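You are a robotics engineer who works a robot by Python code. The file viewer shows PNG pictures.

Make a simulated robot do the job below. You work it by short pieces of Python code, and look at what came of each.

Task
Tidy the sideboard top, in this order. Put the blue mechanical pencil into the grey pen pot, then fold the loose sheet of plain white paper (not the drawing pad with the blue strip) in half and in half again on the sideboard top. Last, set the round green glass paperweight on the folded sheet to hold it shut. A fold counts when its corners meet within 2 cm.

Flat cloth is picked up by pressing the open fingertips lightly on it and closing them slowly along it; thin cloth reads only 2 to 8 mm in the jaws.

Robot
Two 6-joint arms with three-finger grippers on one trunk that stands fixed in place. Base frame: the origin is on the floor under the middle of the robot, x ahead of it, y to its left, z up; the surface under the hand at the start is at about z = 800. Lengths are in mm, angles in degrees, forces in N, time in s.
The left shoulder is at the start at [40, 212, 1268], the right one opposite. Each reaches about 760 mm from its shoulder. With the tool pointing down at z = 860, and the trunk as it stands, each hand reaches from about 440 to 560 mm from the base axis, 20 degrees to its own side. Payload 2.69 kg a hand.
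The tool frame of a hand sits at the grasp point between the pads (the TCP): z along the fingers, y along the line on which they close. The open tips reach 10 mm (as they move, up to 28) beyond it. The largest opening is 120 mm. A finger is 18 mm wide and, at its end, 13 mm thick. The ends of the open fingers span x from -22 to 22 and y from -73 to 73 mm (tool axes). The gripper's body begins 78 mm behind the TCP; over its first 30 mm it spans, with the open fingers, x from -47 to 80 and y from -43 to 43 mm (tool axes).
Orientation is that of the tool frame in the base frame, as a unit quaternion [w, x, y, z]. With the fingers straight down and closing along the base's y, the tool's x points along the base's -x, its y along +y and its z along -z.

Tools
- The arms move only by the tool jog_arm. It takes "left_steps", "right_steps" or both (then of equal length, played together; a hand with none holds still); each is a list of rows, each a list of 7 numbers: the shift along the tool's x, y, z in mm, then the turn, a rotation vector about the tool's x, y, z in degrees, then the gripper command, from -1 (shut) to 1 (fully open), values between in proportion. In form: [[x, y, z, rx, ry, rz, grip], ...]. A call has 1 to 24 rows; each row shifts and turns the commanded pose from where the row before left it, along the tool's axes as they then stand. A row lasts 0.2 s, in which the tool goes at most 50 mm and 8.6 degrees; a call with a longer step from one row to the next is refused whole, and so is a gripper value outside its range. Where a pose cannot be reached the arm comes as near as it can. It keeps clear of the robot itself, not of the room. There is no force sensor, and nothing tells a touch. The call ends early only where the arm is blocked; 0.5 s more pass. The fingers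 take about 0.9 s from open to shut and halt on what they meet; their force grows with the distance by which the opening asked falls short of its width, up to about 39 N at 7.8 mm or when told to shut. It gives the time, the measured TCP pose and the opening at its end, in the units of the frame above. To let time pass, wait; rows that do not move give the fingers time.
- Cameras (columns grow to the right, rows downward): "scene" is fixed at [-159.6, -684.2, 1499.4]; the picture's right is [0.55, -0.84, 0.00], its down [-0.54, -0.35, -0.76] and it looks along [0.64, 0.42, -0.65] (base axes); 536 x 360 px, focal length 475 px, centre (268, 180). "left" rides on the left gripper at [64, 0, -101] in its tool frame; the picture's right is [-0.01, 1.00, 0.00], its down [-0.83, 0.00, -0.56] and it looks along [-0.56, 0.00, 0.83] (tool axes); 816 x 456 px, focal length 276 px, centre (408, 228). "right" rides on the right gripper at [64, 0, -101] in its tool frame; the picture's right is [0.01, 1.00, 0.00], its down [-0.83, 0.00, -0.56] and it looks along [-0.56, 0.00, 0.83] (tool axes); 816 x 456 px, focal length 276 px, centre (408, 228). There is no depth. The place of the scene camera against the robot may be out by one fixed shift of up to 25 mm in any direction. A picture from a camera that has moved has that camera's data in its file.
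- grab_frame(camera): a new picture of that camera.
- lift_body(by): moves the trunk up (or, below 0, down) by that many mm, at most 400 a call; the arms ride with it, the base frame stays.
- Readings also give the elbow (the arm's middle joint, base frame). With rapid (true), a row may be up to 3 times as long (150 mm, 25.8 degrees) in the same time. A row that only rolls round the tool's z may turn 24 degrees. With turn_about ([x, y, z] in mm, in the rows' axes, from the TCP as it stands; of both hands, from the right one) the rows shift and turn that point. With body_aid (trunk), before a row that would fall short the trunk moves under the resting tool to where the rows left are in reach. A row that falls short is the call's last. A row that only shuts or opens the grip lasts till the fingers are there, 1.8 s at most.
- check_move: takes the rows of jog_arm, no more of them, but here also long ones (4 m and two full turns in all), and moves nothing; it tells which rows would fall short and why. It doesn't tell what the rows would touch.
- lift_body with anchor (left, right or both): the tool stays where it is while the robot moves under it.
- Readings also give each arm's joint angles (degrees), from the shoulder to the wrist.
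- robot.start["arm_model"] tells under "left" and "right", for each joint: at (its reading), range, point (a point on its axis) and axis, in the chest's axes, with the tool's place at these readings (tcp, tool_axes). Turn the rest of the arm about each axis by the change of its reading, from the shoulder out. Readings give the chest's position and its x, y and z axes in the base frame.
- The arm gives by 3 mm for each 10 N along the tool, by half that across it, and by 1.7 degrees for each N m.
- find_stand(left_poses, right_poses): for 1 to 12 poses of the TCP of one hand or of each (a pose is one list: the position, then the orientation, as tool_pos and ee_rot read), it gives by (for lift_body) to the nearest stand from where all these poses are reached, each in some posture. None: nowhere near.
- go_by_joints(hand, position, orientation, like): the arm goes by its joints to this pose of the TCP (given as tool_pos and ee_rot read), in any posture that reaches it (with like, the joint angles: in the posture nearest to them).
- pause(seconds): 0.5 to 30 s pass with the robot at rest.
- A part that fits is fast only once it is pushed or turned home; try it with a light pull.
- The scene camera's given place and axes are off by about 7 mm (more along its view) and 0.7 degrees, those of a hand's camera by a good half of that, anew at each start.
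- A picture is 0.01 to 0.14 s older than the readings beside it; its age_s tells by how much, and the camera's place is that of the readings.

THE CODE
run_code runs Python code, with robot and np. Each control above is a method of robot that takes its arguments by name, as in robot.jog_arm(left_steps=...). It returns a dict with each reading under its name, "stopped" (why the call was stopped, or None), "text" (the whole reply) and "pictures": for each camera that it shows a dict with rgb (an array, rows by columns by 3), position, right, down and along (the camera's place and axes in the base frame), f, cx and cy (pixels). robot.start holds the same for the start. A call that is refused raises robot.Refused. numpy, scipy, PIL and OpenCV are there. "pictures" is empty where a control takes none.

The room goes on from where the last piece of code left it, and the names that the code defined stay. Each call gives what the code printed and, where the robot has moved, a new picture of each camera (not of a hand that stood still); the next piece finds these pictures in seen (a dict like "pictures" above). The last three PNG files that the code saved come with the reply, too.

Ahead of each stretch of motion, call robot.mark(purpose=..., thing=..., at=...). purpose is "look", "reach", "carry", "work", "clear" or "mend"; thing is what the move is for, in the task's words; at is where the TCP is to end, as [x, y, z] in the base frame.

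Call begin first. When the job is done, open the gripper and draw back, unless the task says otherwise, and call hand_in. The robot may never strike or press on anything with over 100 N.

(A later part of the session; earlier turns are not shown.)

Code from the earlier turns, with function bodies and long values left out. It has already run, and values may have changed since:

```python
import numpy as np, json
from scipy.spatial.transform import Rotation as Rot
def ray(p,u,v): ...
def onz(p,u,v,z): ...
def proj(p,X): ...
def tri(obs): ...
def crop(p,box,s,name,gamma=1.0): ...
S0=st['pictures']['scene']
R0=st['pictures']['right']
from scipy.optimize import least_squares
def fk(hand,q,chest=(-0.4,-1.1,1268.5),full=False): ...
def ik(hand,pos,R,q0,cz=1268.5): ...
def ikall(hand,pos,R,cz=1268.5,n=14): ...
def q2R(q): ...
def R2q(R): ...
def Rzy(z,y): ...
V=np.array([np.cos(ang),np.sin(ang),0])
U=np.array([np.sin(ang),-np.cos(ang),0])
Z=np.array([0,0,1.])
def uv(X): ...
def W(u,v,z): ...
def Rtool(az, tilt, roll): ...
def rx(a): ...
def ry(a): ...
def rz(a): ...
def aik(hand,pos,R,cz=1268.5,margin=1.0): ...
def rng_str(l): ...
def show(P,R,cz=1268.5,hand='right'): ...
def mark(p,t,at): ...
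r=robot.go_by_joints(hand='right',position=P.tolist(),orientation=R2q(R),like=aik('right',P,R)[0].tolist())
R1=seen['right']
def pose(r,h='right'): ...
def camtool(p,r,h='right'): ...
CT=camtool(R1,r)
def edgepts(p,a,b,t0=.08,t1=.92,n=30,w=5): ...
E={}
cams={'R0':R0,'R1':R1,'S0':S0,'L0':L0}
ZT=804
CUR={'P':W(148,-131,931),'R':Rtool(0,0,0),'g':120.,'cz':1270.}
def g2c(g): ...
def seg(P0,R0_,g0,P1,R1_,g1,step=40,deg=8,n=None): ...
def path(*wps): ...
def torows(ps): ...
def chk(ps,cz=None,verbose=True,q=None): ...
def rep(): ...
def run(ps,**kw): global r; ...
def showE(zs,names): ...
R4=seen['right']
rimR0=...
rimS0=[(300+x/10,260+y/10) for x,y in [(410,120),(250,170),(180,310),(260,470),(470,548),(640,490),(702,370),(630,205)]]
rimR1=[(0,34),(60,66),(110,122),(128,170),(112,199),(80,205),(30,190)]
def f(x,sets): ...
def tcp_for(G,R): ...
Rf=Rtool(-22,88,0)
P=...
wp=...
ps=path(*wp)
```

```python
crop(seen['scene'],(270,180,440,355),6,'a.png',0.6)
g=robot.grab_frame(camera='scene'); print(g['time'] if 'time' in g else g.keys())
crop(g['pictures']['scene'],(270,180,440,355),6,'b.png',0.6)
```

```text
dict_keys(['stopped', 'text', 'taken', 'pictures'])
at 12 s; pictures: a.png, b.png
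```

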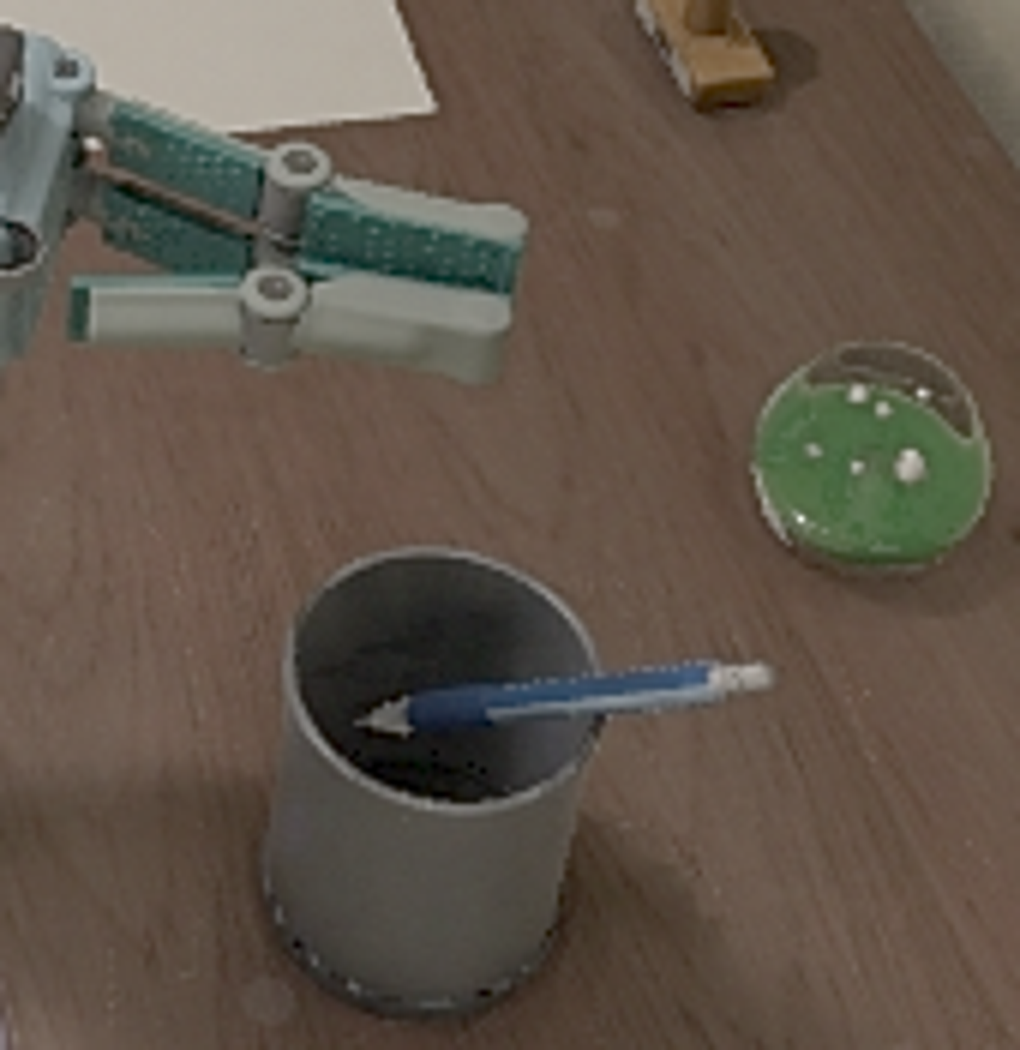

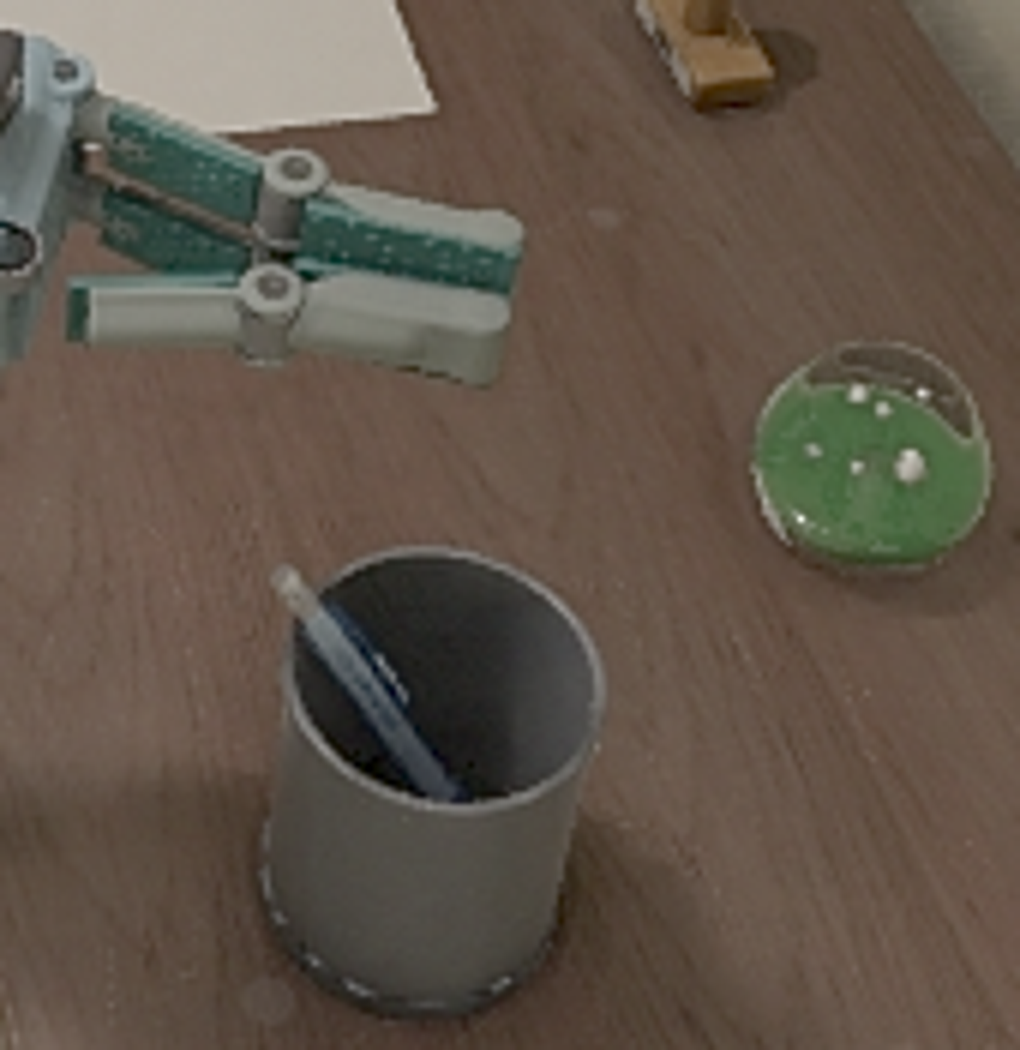

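```python
Rp=seen['right']
def onx(p,u,v,x):
    o,d=ray(p,u,v);return o+d*(x-o[0])/d[0]
CT=dict(CT,position=np.array([64.,0,-101]),right=np.array([0.005,1,0]),down=np.array([-.8307,0.003,-.5567]),along=np.array([-.5567,0.004,.8307]))
for nm,g_,k,t,pt in [('R1',120,(710,233),(561.4,163.6),(647,230)),('R2',39.7,(519.5,197.5),(452.5,149),(477,195)),('R5',8.9,(467,200),(421,149.5),(427,196)),('Rp',1.7,(451,201.5),(408,150),(412,203))]:
    print(nm,g_,'knuckle',onx(CT,*k,23),'tip',onx(CT,*t,22),'padtop',onx(CT,*pt,22))
for cz in (1220,1180,1150,1120):
    print('cz',cz)
    for u in range(20,181,20):
        s=''
        for v in range(-180,121,20):
            a=bool(aik('right',W(u,v,ZT+26),Rtool(0,0,0),cz,2)); Rr=Rtool(0,62,90); b=bool(aik('right',W(u,v,ZT+12)-Rr[:,2]*28,Rr,cz,2))
            s+=' '+('B' if a and b else 'v' if a else 't' if b else '.')
        print('%4d'%u,s)
```

```text
R1 120 knuckle [ 23.    79.66 -41.59] tip [22.   65.39 11.18] padtop [ 22.    65.55 -38.82]
R2 39.7 knuckle [ 23.    36.19 -21.93] tip [22.   21.77 29.93] padtop [ 22.    23.41 -18.34]
R5 8.9 knuckle [ 23.    18.96 -23.8 ] tip [22.    6.61 28.94] padtop [ 22.     6.63 -19.23]
Rp 1.7 knuckle [ 23.    13.76 -24.84] tip [22.    0.41 28.11] padtop [ 22.     1.59 -24.09]
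cz 1220
  20  B B B B t t t t t v v v v v v v
  40  B B B B B t t B B B B B v v v v
  60  B B B B B B B B B B B B B B B t
  80  B B B B B B B B B B B B B B t t
 100  B B B B B B B B B B B B B t t t
 120  B B B B B B B B B B B B t t t t
 140  B B B B B B B B B B t t t t t t
 160  B B B B B B B B t t t t t t t t
 180  B B B B B B t t t t t t t t t .
cz 1180
  20  B B B t t t t t . . . . . v v v
  40  B B B t t t t t t t . . v v v v
  60  B B B B t t t t t t t B B v v v
  80  B B B t t t t t t B B B B B B t
 100  B B B B t t B B B B B B B B t t
 120  B B B B B B B B B B B B B t t t
 140  B B B B B B B B B B B t t t t t
 160  B B B B B B B B B B t t t t t t
 180  B B B B B B B B t t t t t t t t
cz 1150
  20  B B B B t t t . . . . . . . . v
  40  B B B B t t t t t . . . . . v v
  60  B B B B t t t t t t t . . v v v
  80  B B B B t t t t t t t B B B B .
 100  B B B B t t t t t t B B B B t t
 120  B B B B t t t t B B B B B t t t
 140  B B B t t B B B B B B B t t t t
 160  B B B B B B B B B B t t t t t t
 180  B B B B B B B B B t t t t t t t
cz 1120
  20  v v B B t t . . . . . . . . . .
  40  v B B B t t t t . . . . . . . v
  60  B B B B t t t t t t . . . . v v
  80  B B B B t t t t t t t t t v v v
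 100  B B B B t t t t t t t t B B B t
 120  B B B B t t t t t t B B B B t t
 140  B B B B t t t t B B B B t t t t
 160  B B B t t t B B B B B t t t t t
 180  B B B B B B B B B t t t t t t t
at 12 s; pictures: none, as the robot has not moved
```

```python
def jpath(P1,R1_,g1,q0=None,P0=None,R0_=None,g0=None,cz=None,step=42,deg=8.2):
    cz=cz or CUR['cz']; P0=CUR['P'] if P0 is None else P0; R0_=CUR['R'] if R0_ is None else R0_; g0=CUR['g'] if g0 is None else g0
    q0=np.array(r['right_joint angles'] if q0 is None else q0)
    qa=min(aik('right',P0,R0_,cz,0),key=lambda a:np.abs(a-q0).max()); qb=min(aik('right',P1,R1_,cz),key=lambda a:np.abs(a-qa).max())
    for n in range(2,80):
        out=[fk('right',qa+(qb-qa)*s,(0,-1,cz)) for s in np.arange(1,n+1)/n]; out[-1]=(P1,R1_)
        pr=[(P0,R0_)]+out
        if all(np.linalg.norm(a[0]-b[0])<step+5 and np.degrees(Rot.from_matrix(a[1].T@b[1]).magnitude())<deg for a,b in zip(pr,pr[1:])): break
    return [(p,R,g0+(g1-g0)*min(1,(i+1)/n*1.5)) for i,(p,R) in enumerate(out)]
def body(by,**kw):
    global r
    cz=r['chest position'][2]
    r=robot.lift_body(by=by,**kw)
    if not kw.get('anchor') in('right','both'): CUR['P']=CUR['P']+Z*by
    CUR['cz']=r['chest position'][2]; rep()
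RP=Rtool(0,0,90)
P=W(105,74,885+130)
ps=jpath(P,RP,70); ok=chk(ps)
if ok:
    mark('reach','sheet of white paper',P-130*Z)
    run(ps); body(-130)
```

```text
0 [ 111.48 -296.73 1010.95] [-20  35 120 -51 -92  89] 7
1 [ 124.64 -293.27  991.17] [-13  33 114 -48 -93  92] 6
2 [ 135.97 -285.42  972.14] [ -7  31 109 -44 -94  95] 6
3 [ 145.46 -272.87  954.42] [ -1  29 103 -40 -96  98] 6
4 [ 153.07 -255.46  938.72] [  5  27  98 -36 -97 101] 6
5 [ 158.79 -233.28  925.74] [ 11  25  92 -32 -98 104] 6
6 [ 162.53 -206.62  916.24] [ 17  24  87 -28 -99 107] 6
7 [ 164.2  -176.01  910.89] [  24   22   81  -24 -101  110] 6
8 [ 163.65 -142.16  910.26] [  30   20   76  -20 -102  113] 6
9 [ 160.72 -105.96  914.78] [  36   18   70  -16 -103  116] 6
10 [155.23 -68.42 924.66] [  42   16   65  -12 -105  119] 6
11 [147.03 -30.59 939.94] [  48   14   59   -8 -106  122] 6
12 [135.98   6.43 960.43] [  54   12   54   -4 -107  125] 6
13 [121.98  41.6  985.71] [  60   10   48    0 -108  128] 6
14 [ 105.   74. 1015.] [  67    8   43    4 -110  131] 6
t 15.4 stopped None uv [ 104.93   76.16 1014.7 ] err uvz [-0.07  2.16 -0.3 ] rot [-0.32  0.12 -0.16] gap 70.2 q [67.4, 8.3, 0.0, 41.2, 3.2, -109.0, 131.5] cz 1270.8
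t 17.5 stopped None uv [104.27  75.28 884.7 ] err uvz [-0.73  1.28 -0.3 ] rot [-0.15 -0.07 -0.27] gap 70.2 q [67.5, 8.5, 0.0, 41.9, 3.3, -109.7, 131.5] cz 1136.3
at 17 s; pictures: scene, right, left
```

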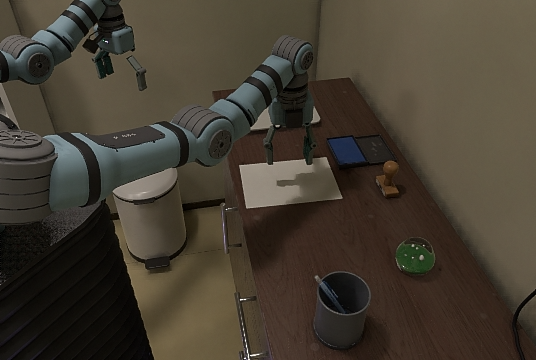

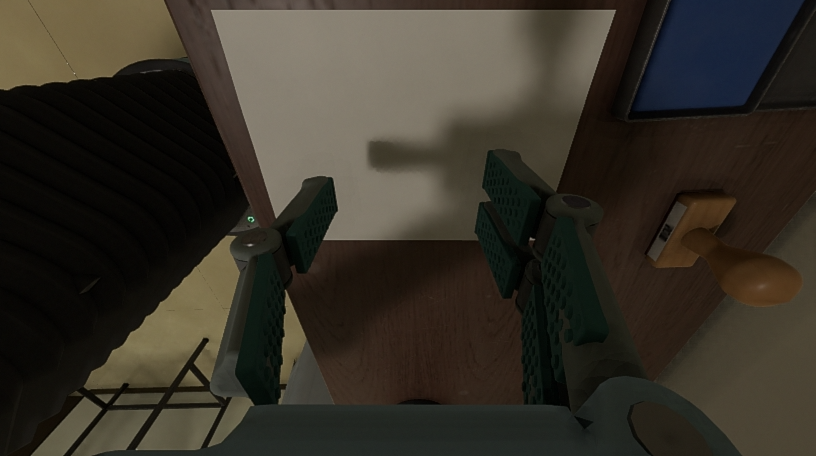

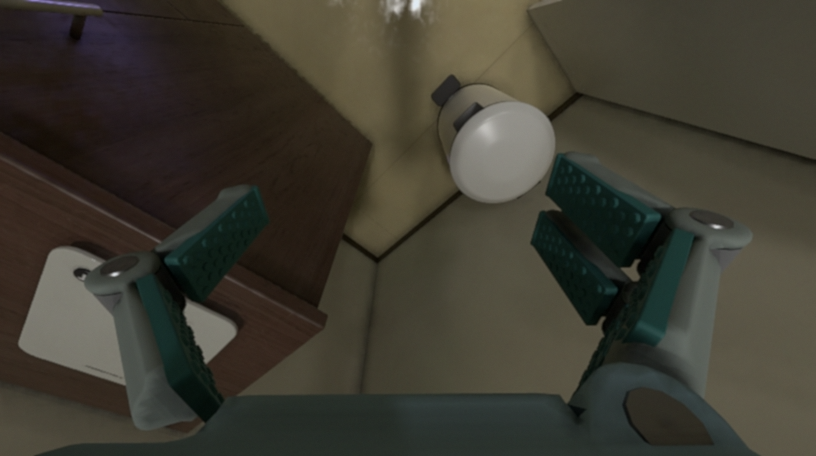

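```python
R6=seen['right'];cams['R6']=R6;cams['R4']=R4
E['R6','AB']=edgepts(R6,(211,10),(615,10),w=3);E['R6','BC']=edgepts(R6,(615,10),(556,190),w=3);E['R6','CD']=edgepts(R6,(328,239.5),(475,239.5),w=3);E['R6','DA']=edgepts(R6,(211,10),(274,218),w=3)
def adj(p,x):
    B=np.array([p['right'],p['down'],p['along']]).T; B2=B@Rot.from_rotvec(np.radians(x[3:6])).as_matrix()
    return dict(p,position=p['position']+B@x[:3],right=B2[:,0],down=B2[:,1],along=B2[:,2])
def resid(x,off):
    u0,v0,a,Lu,Lv,z=x[:6];out=[]
    for (nm,e),q in E.items():
        if nm[0]=='L': continue
        p=adj(cams[nm],x[6:12] if nm[0]=='R' else x[12:18])
        X=np.array([uv(onz(p,c+off,d+off,z)) for c,d in q[::3]])[:,:2]-[u0,v0]; X=X@rz(np.radians(a))[:2,:2]
        d={'AB':X[:,1]-Lv,'CD':X[:,1],'BC':X[:,0]-Lu,'DA':X[:,0]}[e]
        out.append(d/(1.5 if nm in('R0','S0') else 1)/3)
    out.append(x[6:9]/[2,2,4]);out.append(x[9:12]/.4);out.append(x[12:15]/12);out.append(x[15:18]/.7)
    return np.concatenate(out)
for off in (0,.5):
    s=least_squares(resid,np.r_[0,0,0,210,148,805,np.zeros(12)],args=(off,));print(s.x,s.cost)
XB=s.x
CTa=adj(CT,XB[6:12])
print(onx(CTa,561.4,163.6,22),onx(CTa,452.5,149,22),onx(CTa,367,176,9),onx(CTa,266,191,9))
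```

```text
[  2.67   3.48  -0.12 211.24 148.26 803.06   0.35   0.76   1.93  -0.04  -0.02   0.42   4.28  -2.09   2.68  -0.13   0.25  -0.13] 8.202519364144727
[  2.43   3.72  -0.17 211.48 148.44 803.13   0.18   0.58   1.56   0.03  -0.08   0.45   3.64  -2.45   1.85  -0.08   0.22  -0.11] 8.084406207998276
[22.   62.9   7.28] [22.   21.32 26.37] [  9.   -19.35  25.86] [  9.   -61.78   9.75]
at 17 s; pictures: none, as the robot has not moved
```

```python
ZT=803
for nm,g_,k in [('R1',120,(710,233)),('R6',70.2,(574.5,202)),('R2',39.7,(519.5,197.5)),('R5',8.9,(467,200))]: print(g_,onx(CTa,*k,23))
def ext(g,g0=30,L=65): return 28-(L-np.sqrt(L*L-((g-g0)/2)**2))
P=W(107.8,76,826)
mark('reach','sheet of white paper',P)
run(path((W(107.8,76,838),None,70,dict(n=2)),(P,None,70,dict(n=3))))
```

```text
120 [ 23.    76.08 -43.57]
70.2 [ 23.    50.43 -27.11]
39.7 [ 23.    34.94 -24.07]
8.9 [ 23.    18.42 -25.59]
t 18.9 stopped None uv [107.34  78.84 826.2 ] err uvz [-0.46  2.84  0.2 ] rot [-0.15 -0.07 -0.16] gap 70.2 q [65.0, 8.1, 0.0, 33.2, 3.3, -98.3, 131.3] cz 1136.4
at 19 s; pictures: scene, right
```

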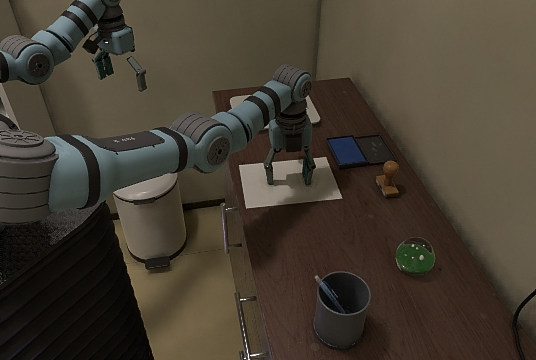

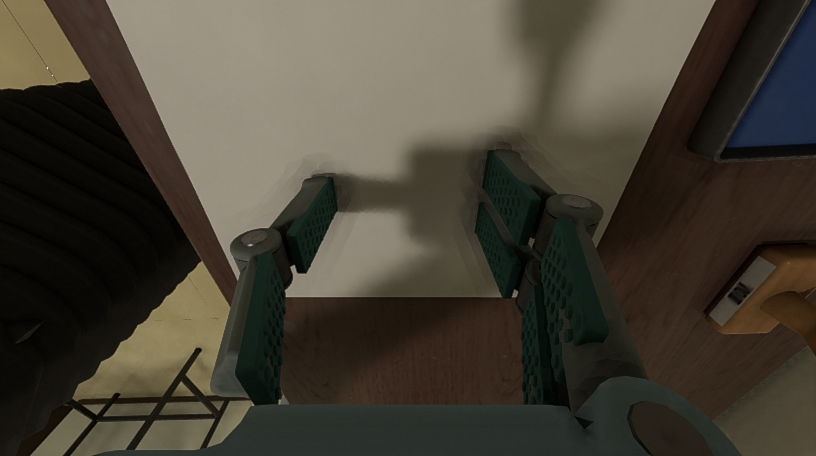

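```python
R7=seen['right']
crop(R7,(280,120,560,280),5,'a.png',0.7)
crop(seen['scene'],(235,140,350,215),12,'b.png',0.8)
```

```text
at 19 s; pictures: a.png, b.png
```

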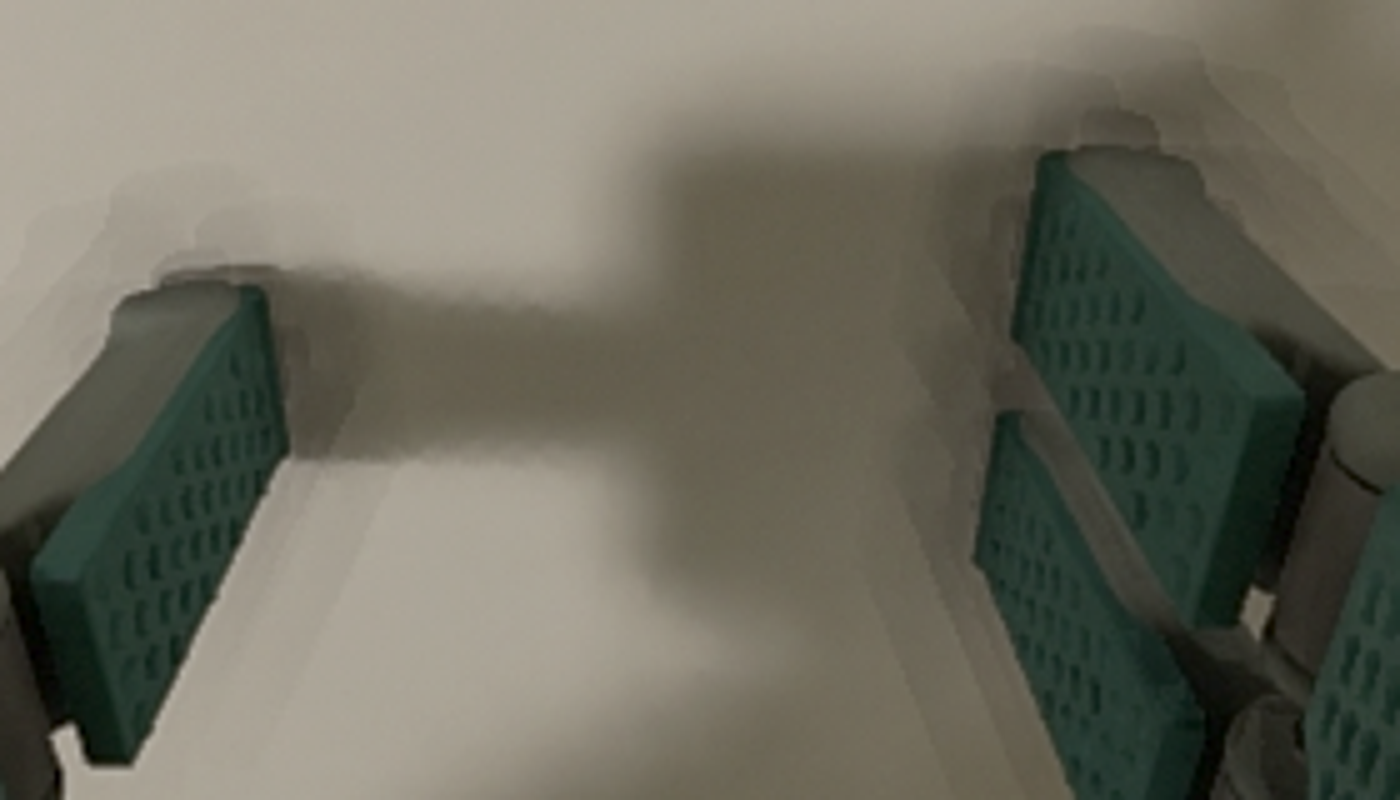

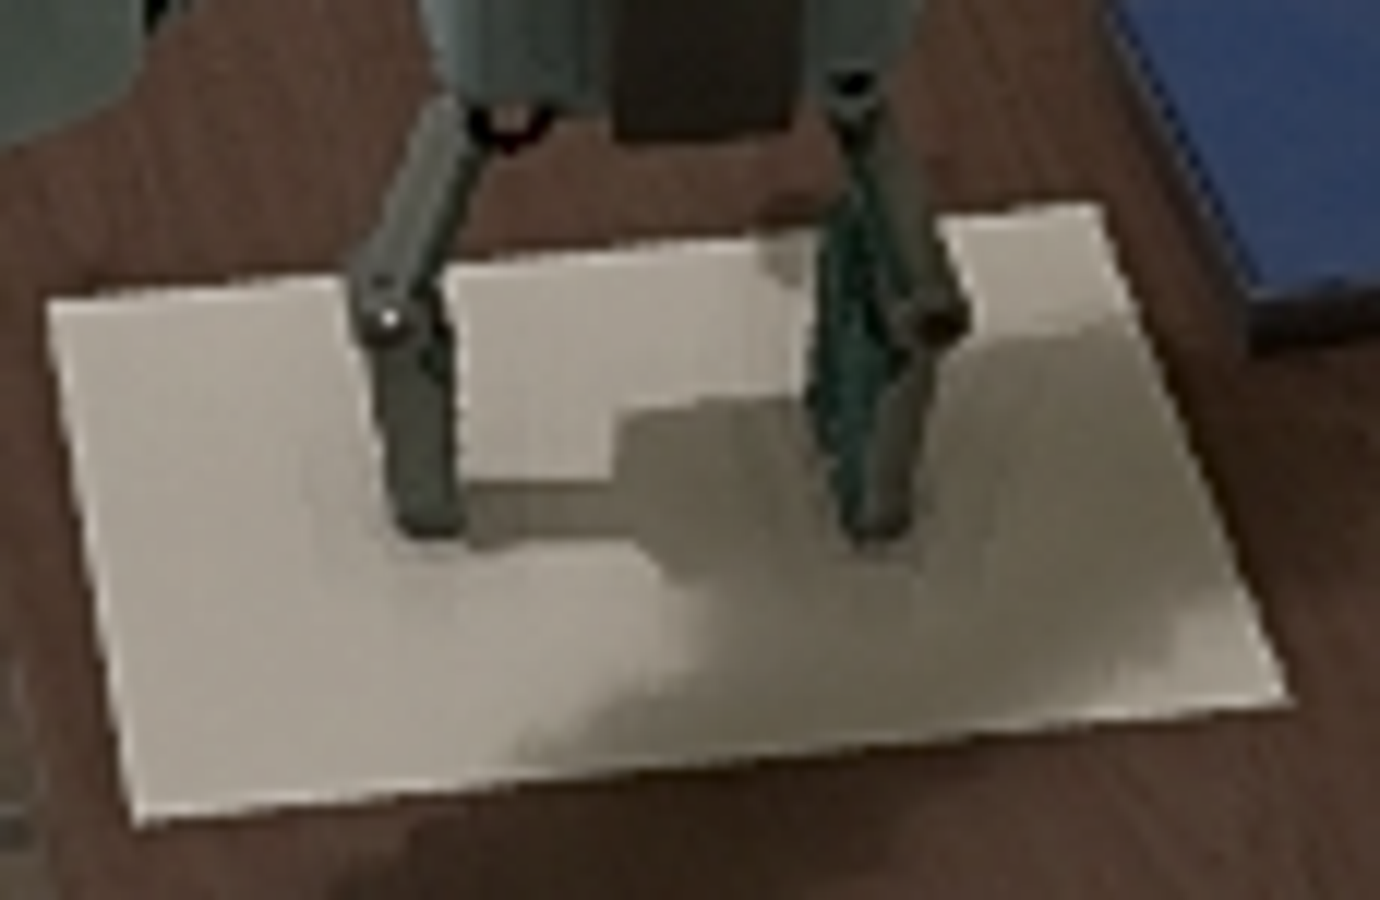

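```python
def pinch(u,v,ztip,R,gs): return [(W(u,v,ztip+ext(g)),R,g) for g in gs]
zt=824.3-ext(70);print(zt)
ps=pinch(107.8,76,zt,RP,[70,70,66,62,58,54,50])
mark('work','sheet of white paper',ps[-1][0])
run(ps)
```

```text
799.453415615735
t 21.6 stopped None uv [108.    77.17 828.5 ] err uvz [0.2  1.17 1.82] rot [ 0.07 -0.15 -0.06] gap 50.2 q [65.5, 8.2, 0.0, 32.3, 3.5, -98.0, 131.0] cz 1137.4
at 22 s; pictures: scene, right
```

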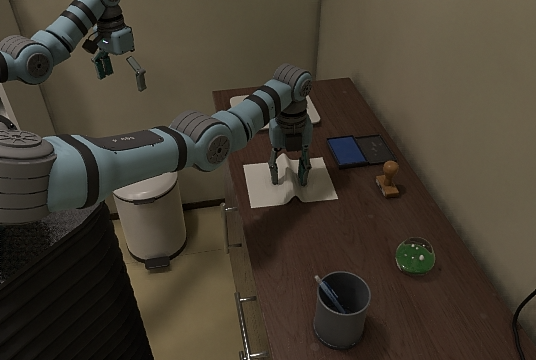

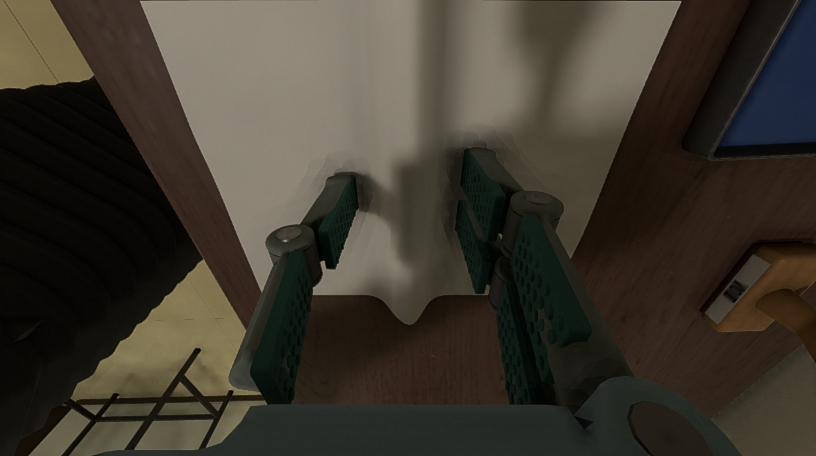

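```python
R8=seen['right']
crop(R8,(250,130,570,340),4.5,'a.png',0.7)
crop(seen['scene'],(235,140,350,215),12,'b.png',0.8)
def RC(p): return adj(p,XB[6:12])
def SC(p): return adj(p,XB[12:18])
for px in [(141,1),(682,1),(261,289),(572,260),(375,295),(440,295)]: print(px,uv(onz(RC(R8),*px,803)))
o,d=ray(RC(R8),409,324);o=uv(o);d=np.array([U,V,Z])@d;print(o+d*(3.6-o[1])/d[1])
```

```text
(141, 1) [ 13.13 152.03 803.  ]
(682, 1) [204.7  151.62 803.  ]
(261, 289) [ 12.84   8.86 803.  ]
(572, 260) [204.81  31.92 803.  ]
(375, 295) [ 85.47   2.86 803.  ]
(440, 295) [127.96   2.57 803.  ]
[107.52   3.6  826.14]
at 22 s; pictures: a.png, b.png
```

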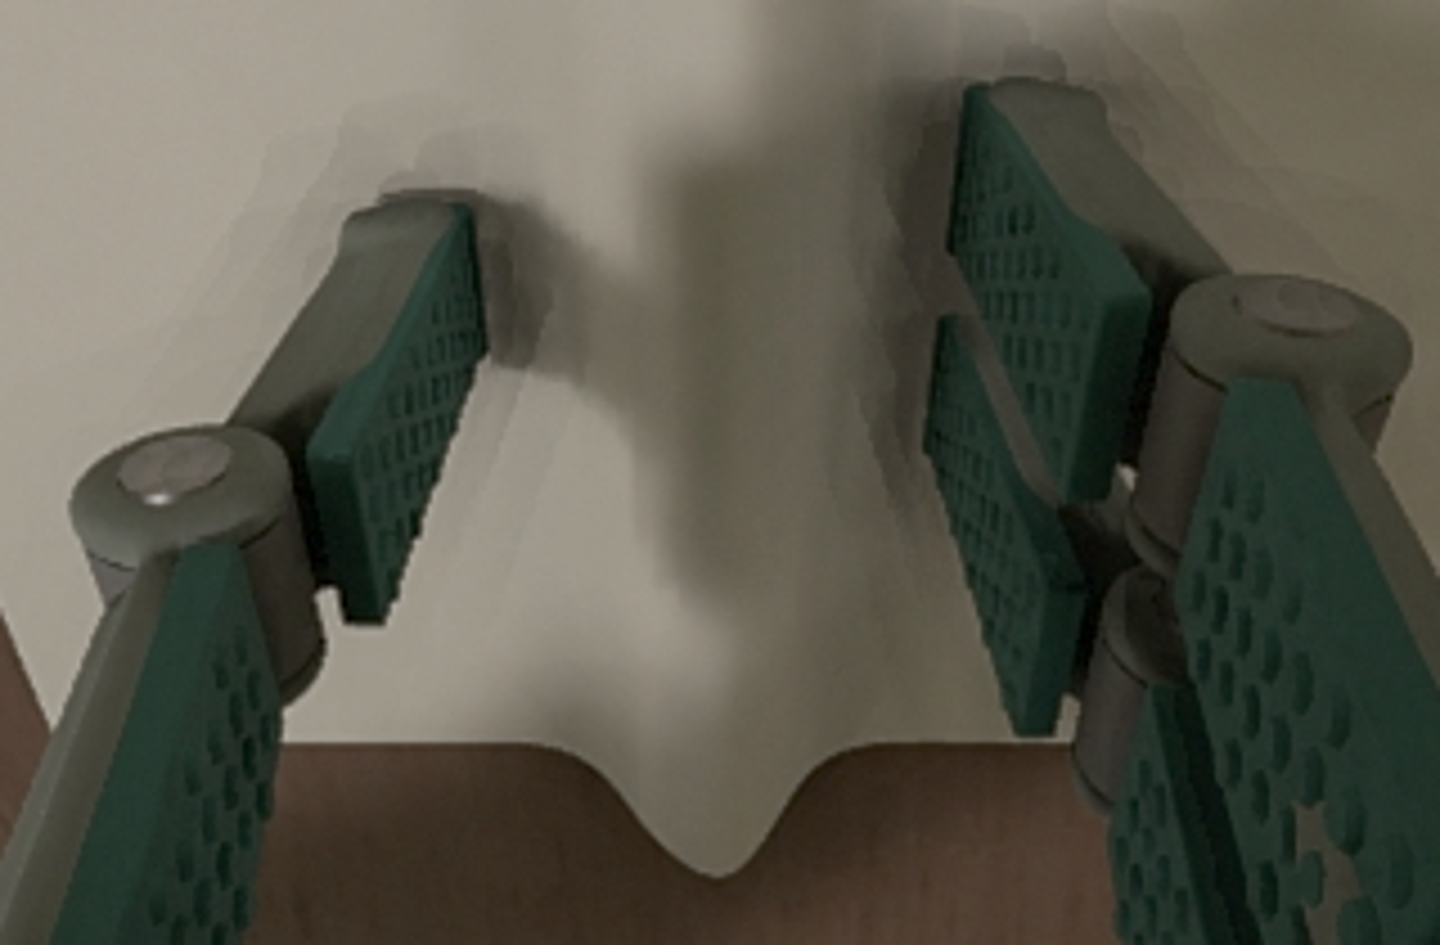

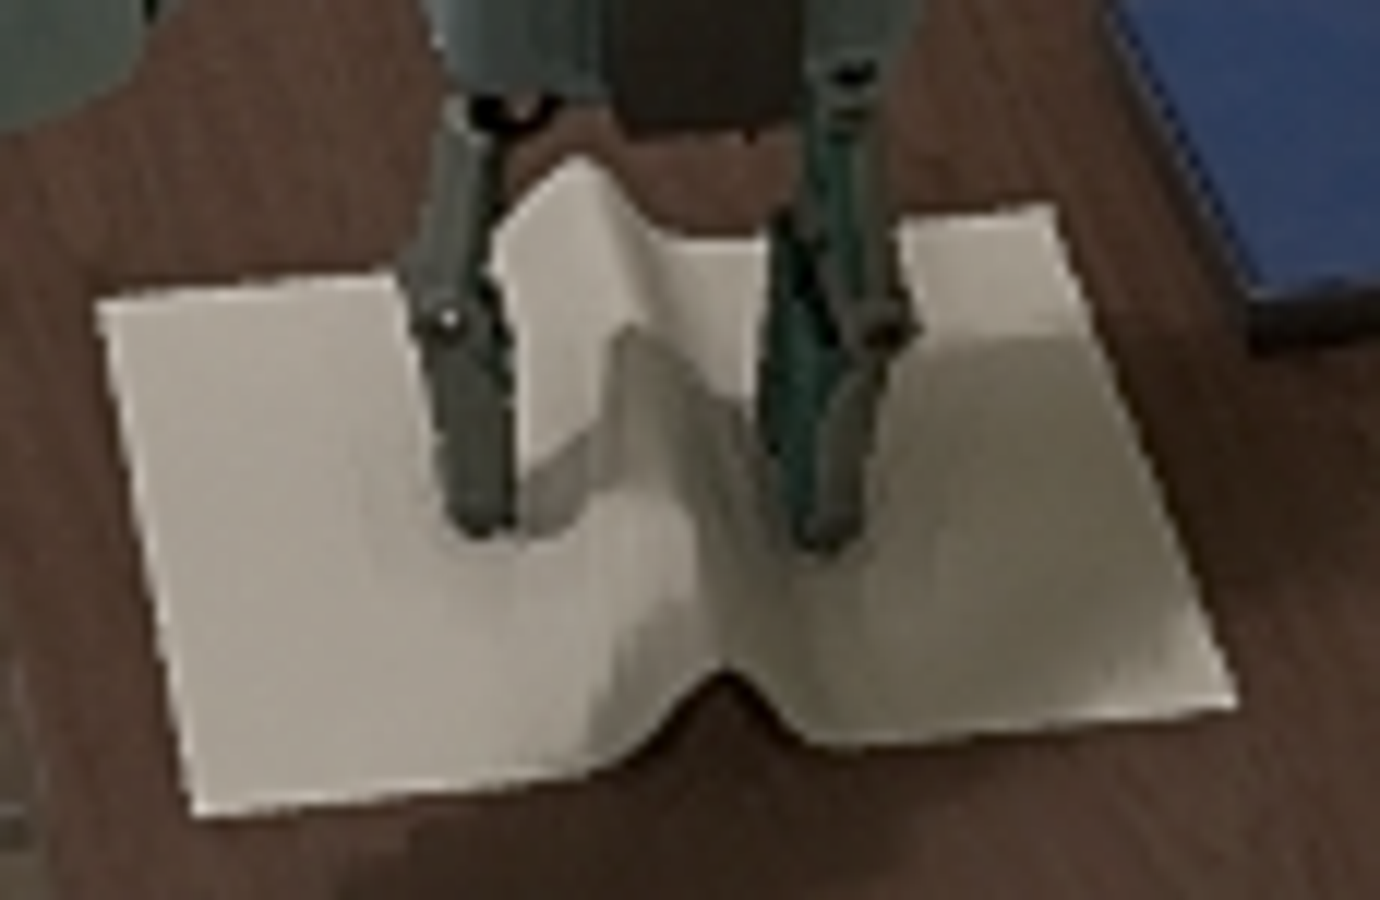

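```python
ps=pinch(107.8,76,799.8,RP,[46,42,38,34,30,26,22,18,14,10,6,0,0])
mark('work','sheet of white paper',ps[-1][0])
run(ps)
def look(box=(235,130,350,215),s=11,hb=(208,60,608,360),hs=3.3):
    crop(seen['right'],hb,hs,'a.png',0.7); crop(seen['scene'],box,s,'b.png',0.8)
look()
```

```text
t 45.7 stopped None uv [107.87  78.23 826.2 ] err uvz [0.07 2.23 0.15] rot [ 0.17 -0.19  0.09] gap 1.1 q [65.2, 8.2, 0.0, 32.7, 3.4, -97.9, 130.9] cz 1137.4
at 46 s; pictures: scene, right, a.png, b.png
```

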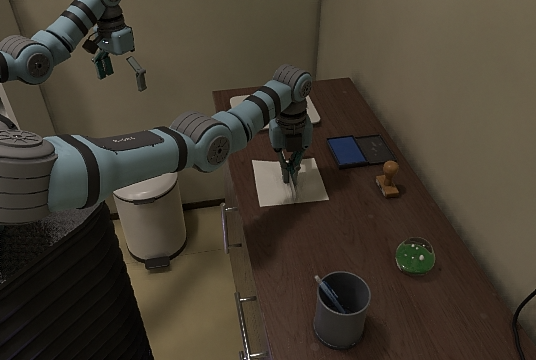

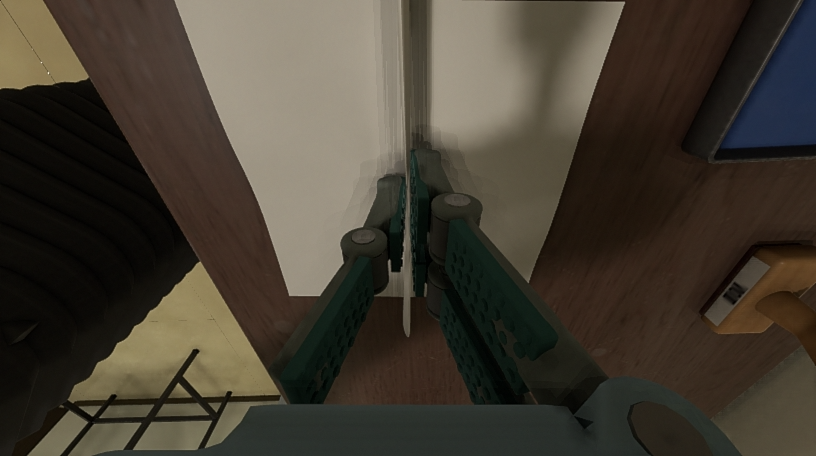

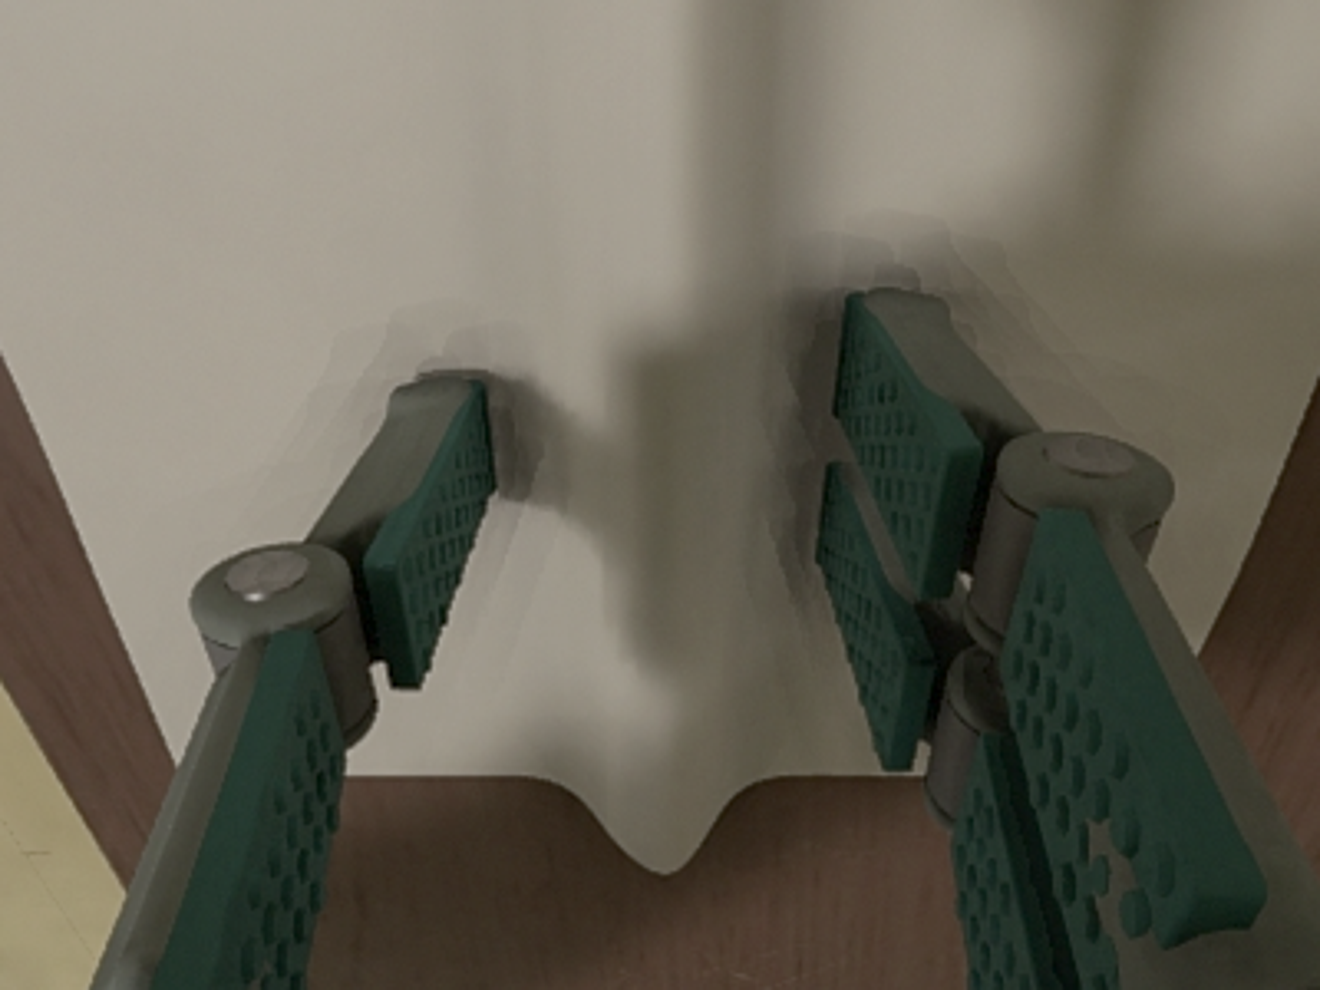

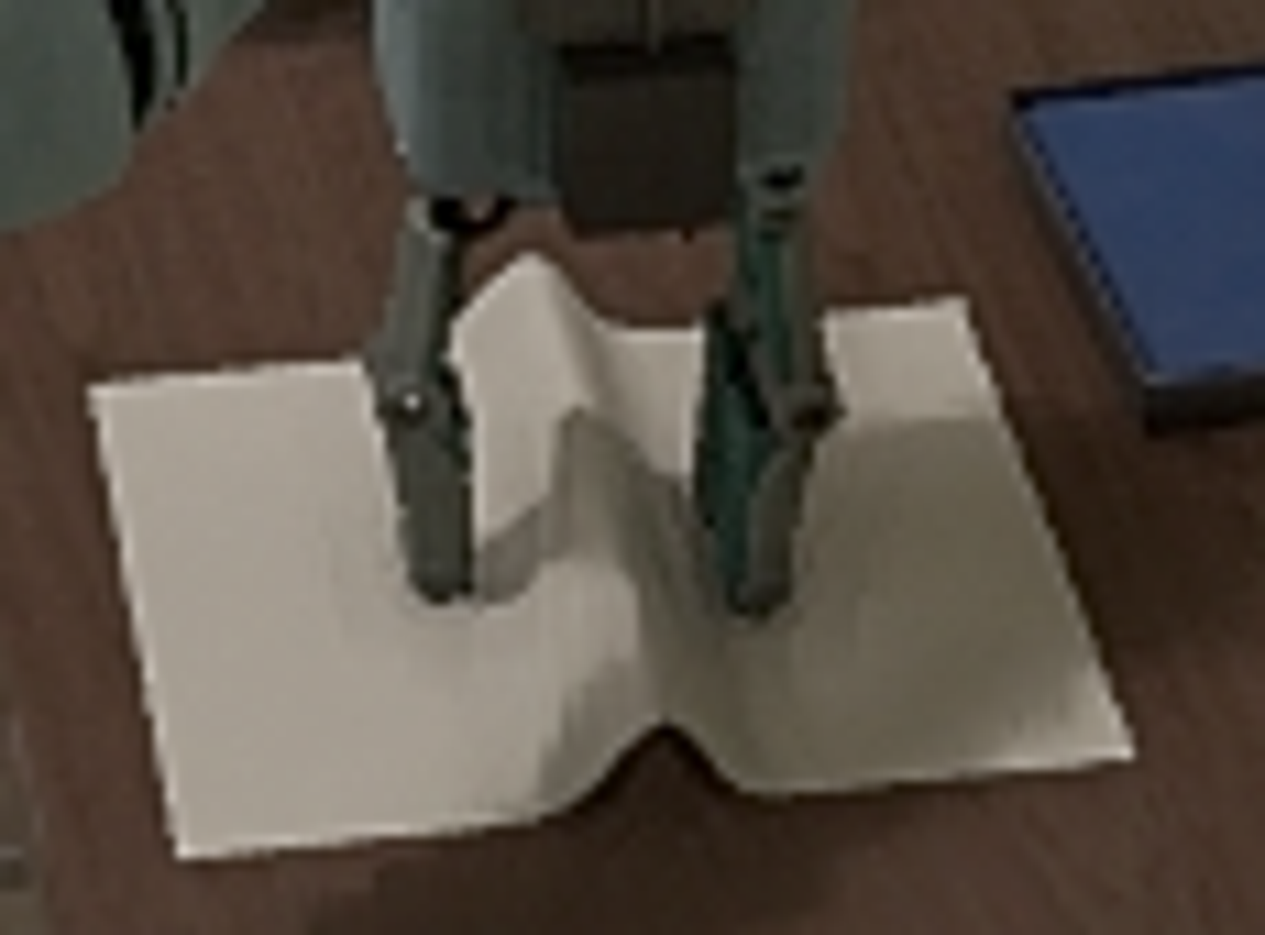

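```python
def look(box=(235,130,350,215),s=11,hb=(208,60,608,360),hs=3.3):
    global HR,SS
    HR=robot.grab_frame(camera='right')['pictures']['right'];SS=robot.grab_frame(camera='scene')['pictures']['scene']
    crop(HR,hb,hs,'a.png',0.7); crop(SS,box,s,'b.png',0.8)
look()
for px in [(175,1),(624,2),(289,295),(531,280)]: print(px,uv(onz(RC(HR),*px,802)))
o,d=ray(RC(HR),407,337);o=uv(o);d=np.array([U,V,Z])@d;print(o+d*(3.6-o[1])/d[1])
for v in (76,40,0):
  for t in (0,10,20,30,45,60,70):
    R=Rtool(0,t,90); print(v,t,[(u,h) for u in (50,80,110,140) for h in (15,45,80,110) if aik('right',W(u,v,801+h)-R[:,2]*26,R,1137,2)])
```

```text
(175, 1) [ 25.88 152.03 802.  ]
(624, 2) [183.38 151.87 802.  ]
(289, 295) [ 30.41   4.96 802.  ]
(531, 280) [183.9   17.07 802.  ]
[106.35   3.6  832.31]
76 0 [(80, 15), (110, 15), (110, 45), (110, 80)]
76 10 [(80, 15), (110, 15), (110, 45), (140, 15), (140, 45), (140, 80), (140, 110)]
76 20 [(50, 15), (80, 15), (80, 45), (110, 15), (110, 45), (140, 15), (140, 45), (140, 80), (140, 110)]
76 30 [(50, 15), (50, 45), (80, 15), (80, 45), (80, 80), (110, 15), (110, 45), (110, 80), (110, 110), (140, 15), (140, 45), (140, 80), (140, 110)]
76 45 [(50, 15), (50, 45), (80, 15), (80, 45), (80, 80), (80, 110), (110, 15), (110, 45), (110, 80), (110, 110), (140, 15), (140, 45), (140, 80), (140, 110)]
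76 60 [(80, 15), (80, 45), (110, 15), (110, 45), (110, 80), (110, 110), (140, 15), (140, 45), (140, 80), (140, 110)]
76 70 [(80, 15), (110, 15), (110, 45), (110, 80), (110, 110), (140, 15), (140, 45), (140, 80), (140, 110)]
40 0 [(110, 15), (140, 15), (140, 45), (140, 80), (140, 110)]
40 10 [(110, 15), (140, 15), (140, 45)]
40 20 [(80, 15), (110, 15), (140, 15), (140, 45)]
40 30 [(50, 15), (50, 45), (80, 15), (80, 45), (110, 15), (110, 45), (140, 15), (140, 45), (140, 80)]
40 45 [(50, 15), (50, 45), (50, 80), (50, 110), (80, 15), (80, 45), (80, 80), (80, 110), (110, 15), (110, 45), (110, 80), (110, 110), (140, 15), (140, 45), (140, 80), (140, 110)]
40 60 [(80, 15), (80, 45), (80, 80), (80, 110), (110, 15), (110, 45), (110, 80), (110, 110), (140, 15), (140, 45), (140, 80), (140, 110)]
40 70 [(80, 15), (80, 45), (110, 15), (110, 45), (110, 80), (110, 110), (140, 15), (140, 45), (140, 80), (140, 110)]
0 0 [(140, 15)]
0 10 [(140, 15)]
0 20 [(110, 15), (140, 15)]
0 30 [(50, 15), (80, 15), (110, 15), (110, 45), (140, 15), (140, 45)]
0 45 [(50, 15), (50, 45), (50, 80), (50, 110), (80, 15), (80, 45), (80, 80), (80, 110), (110, 15), (110, 45), (110, 80), (110, 110), (140, 15), (140, 45), (140, 80), (140, 110)]
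0 60 [(50, 15), (80, 15), (80, 45), (80, 80), (80, 110), (110, 15), (110, 45), (110, 80), (110, 110), (140, 15), (140, 45), (140, 80), (140, 110)]
0 70 [(80, 15), (80, 45), (80, 80), (80, 110), (110, 15), (110, 45), (110, 80), (110, 110), (140, 15), (140, 45), (140, 80), (140, 110)]
at 49 s; pictures: a.png, b.png
```

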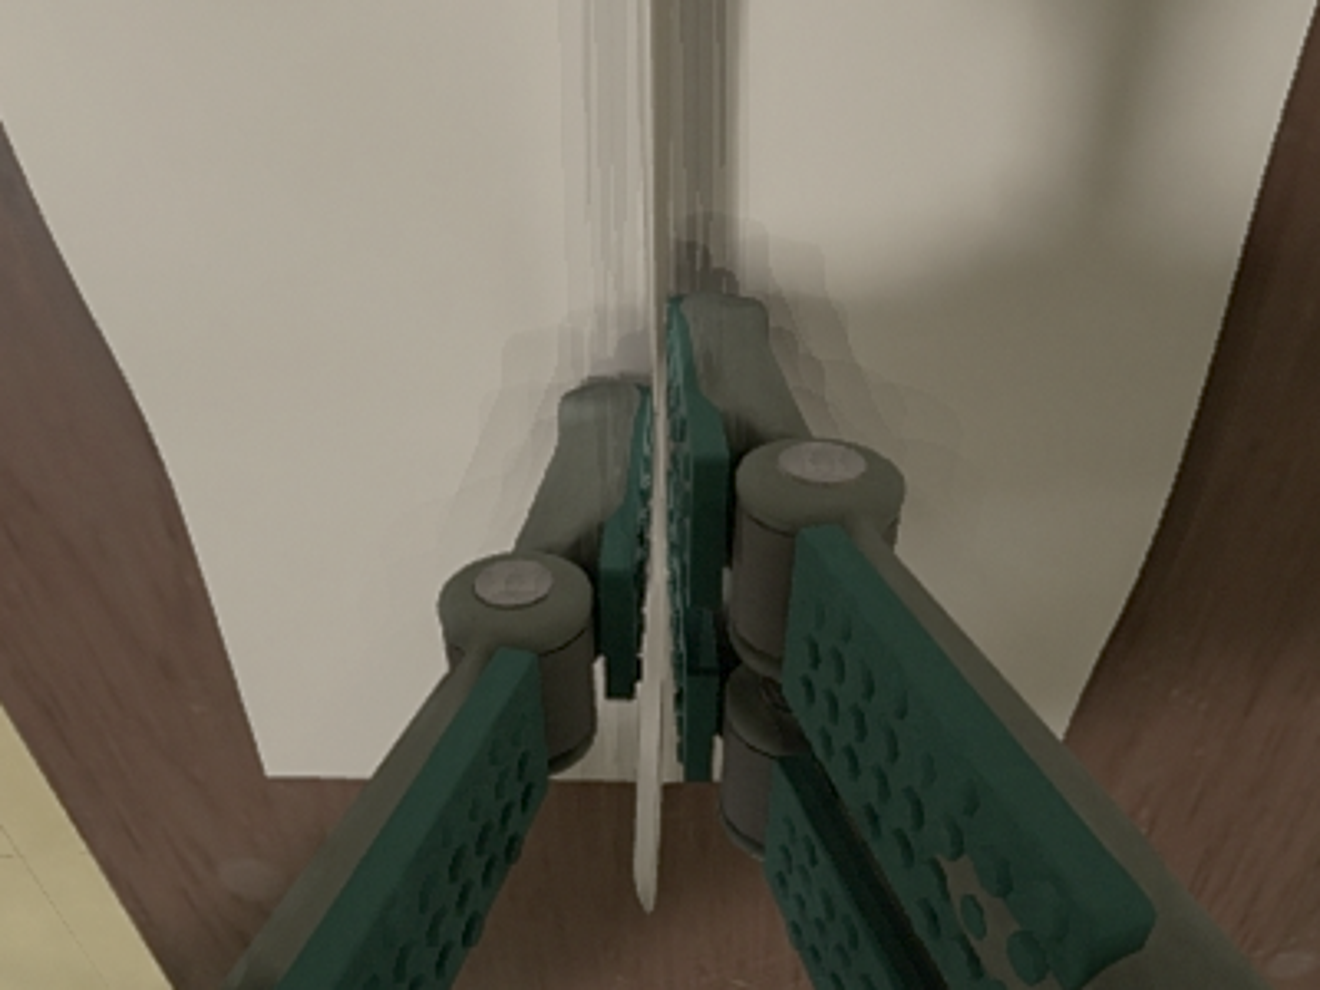

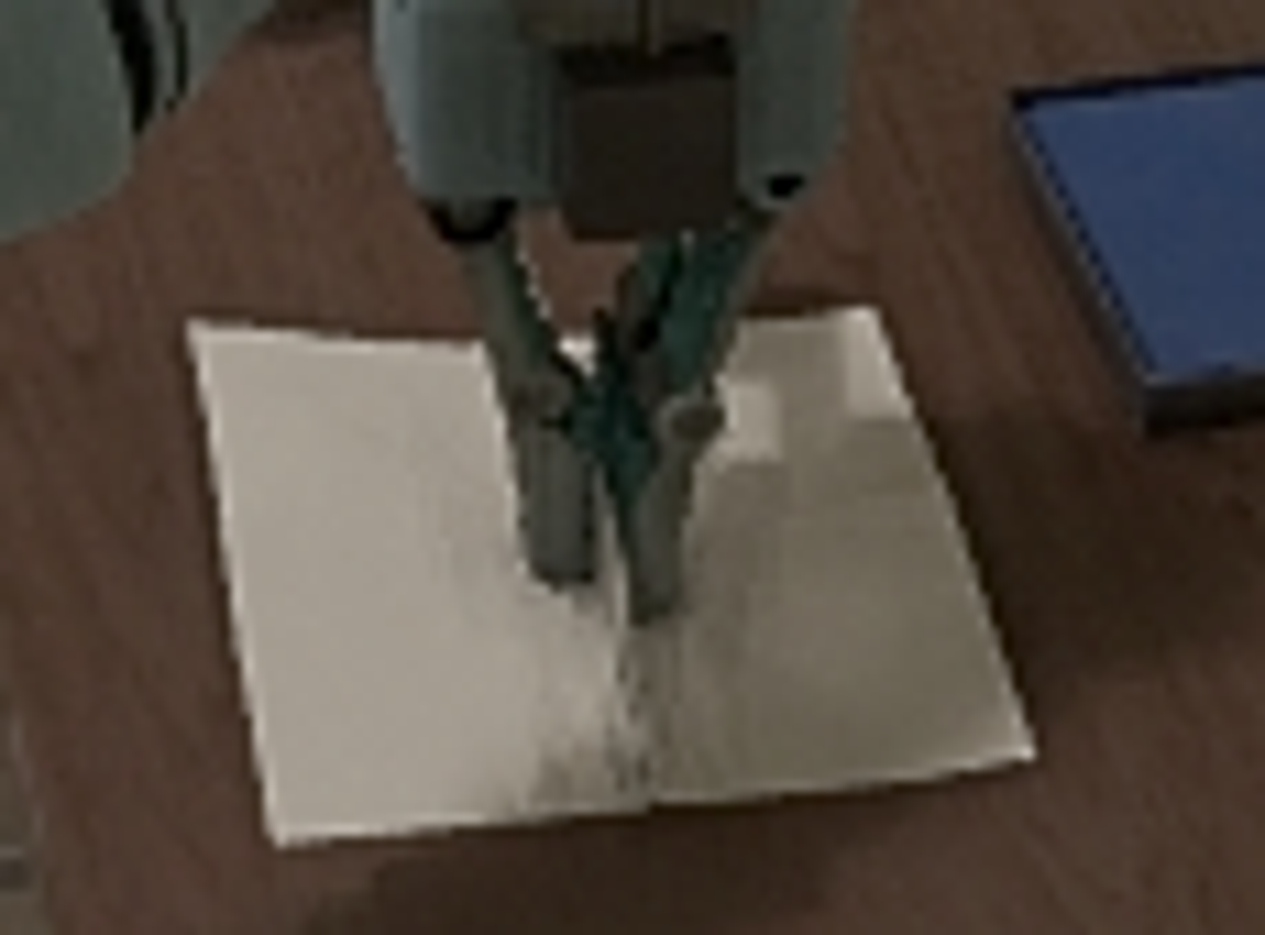

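```python
mark('work','sheet of white paper',CUR['P']+90*Z)
body(90)
look(box=(225,100,360,215),s=9,hb=(158,0,658,400),hs=2.6)
```

```text
t 50.7 stopped None uv [108.39  77.76 914.2 ] err uvz [ 0.59  1.76 -1.85] rot [-0.04 -0.11  0.09] gap 1.8 q [65.6, 8.2, 0.0, 31.2, 3.3, -97.0, 130.9] cz 1226.9
at 51 s; pictures: scene, right, left, a.png, b.png
```

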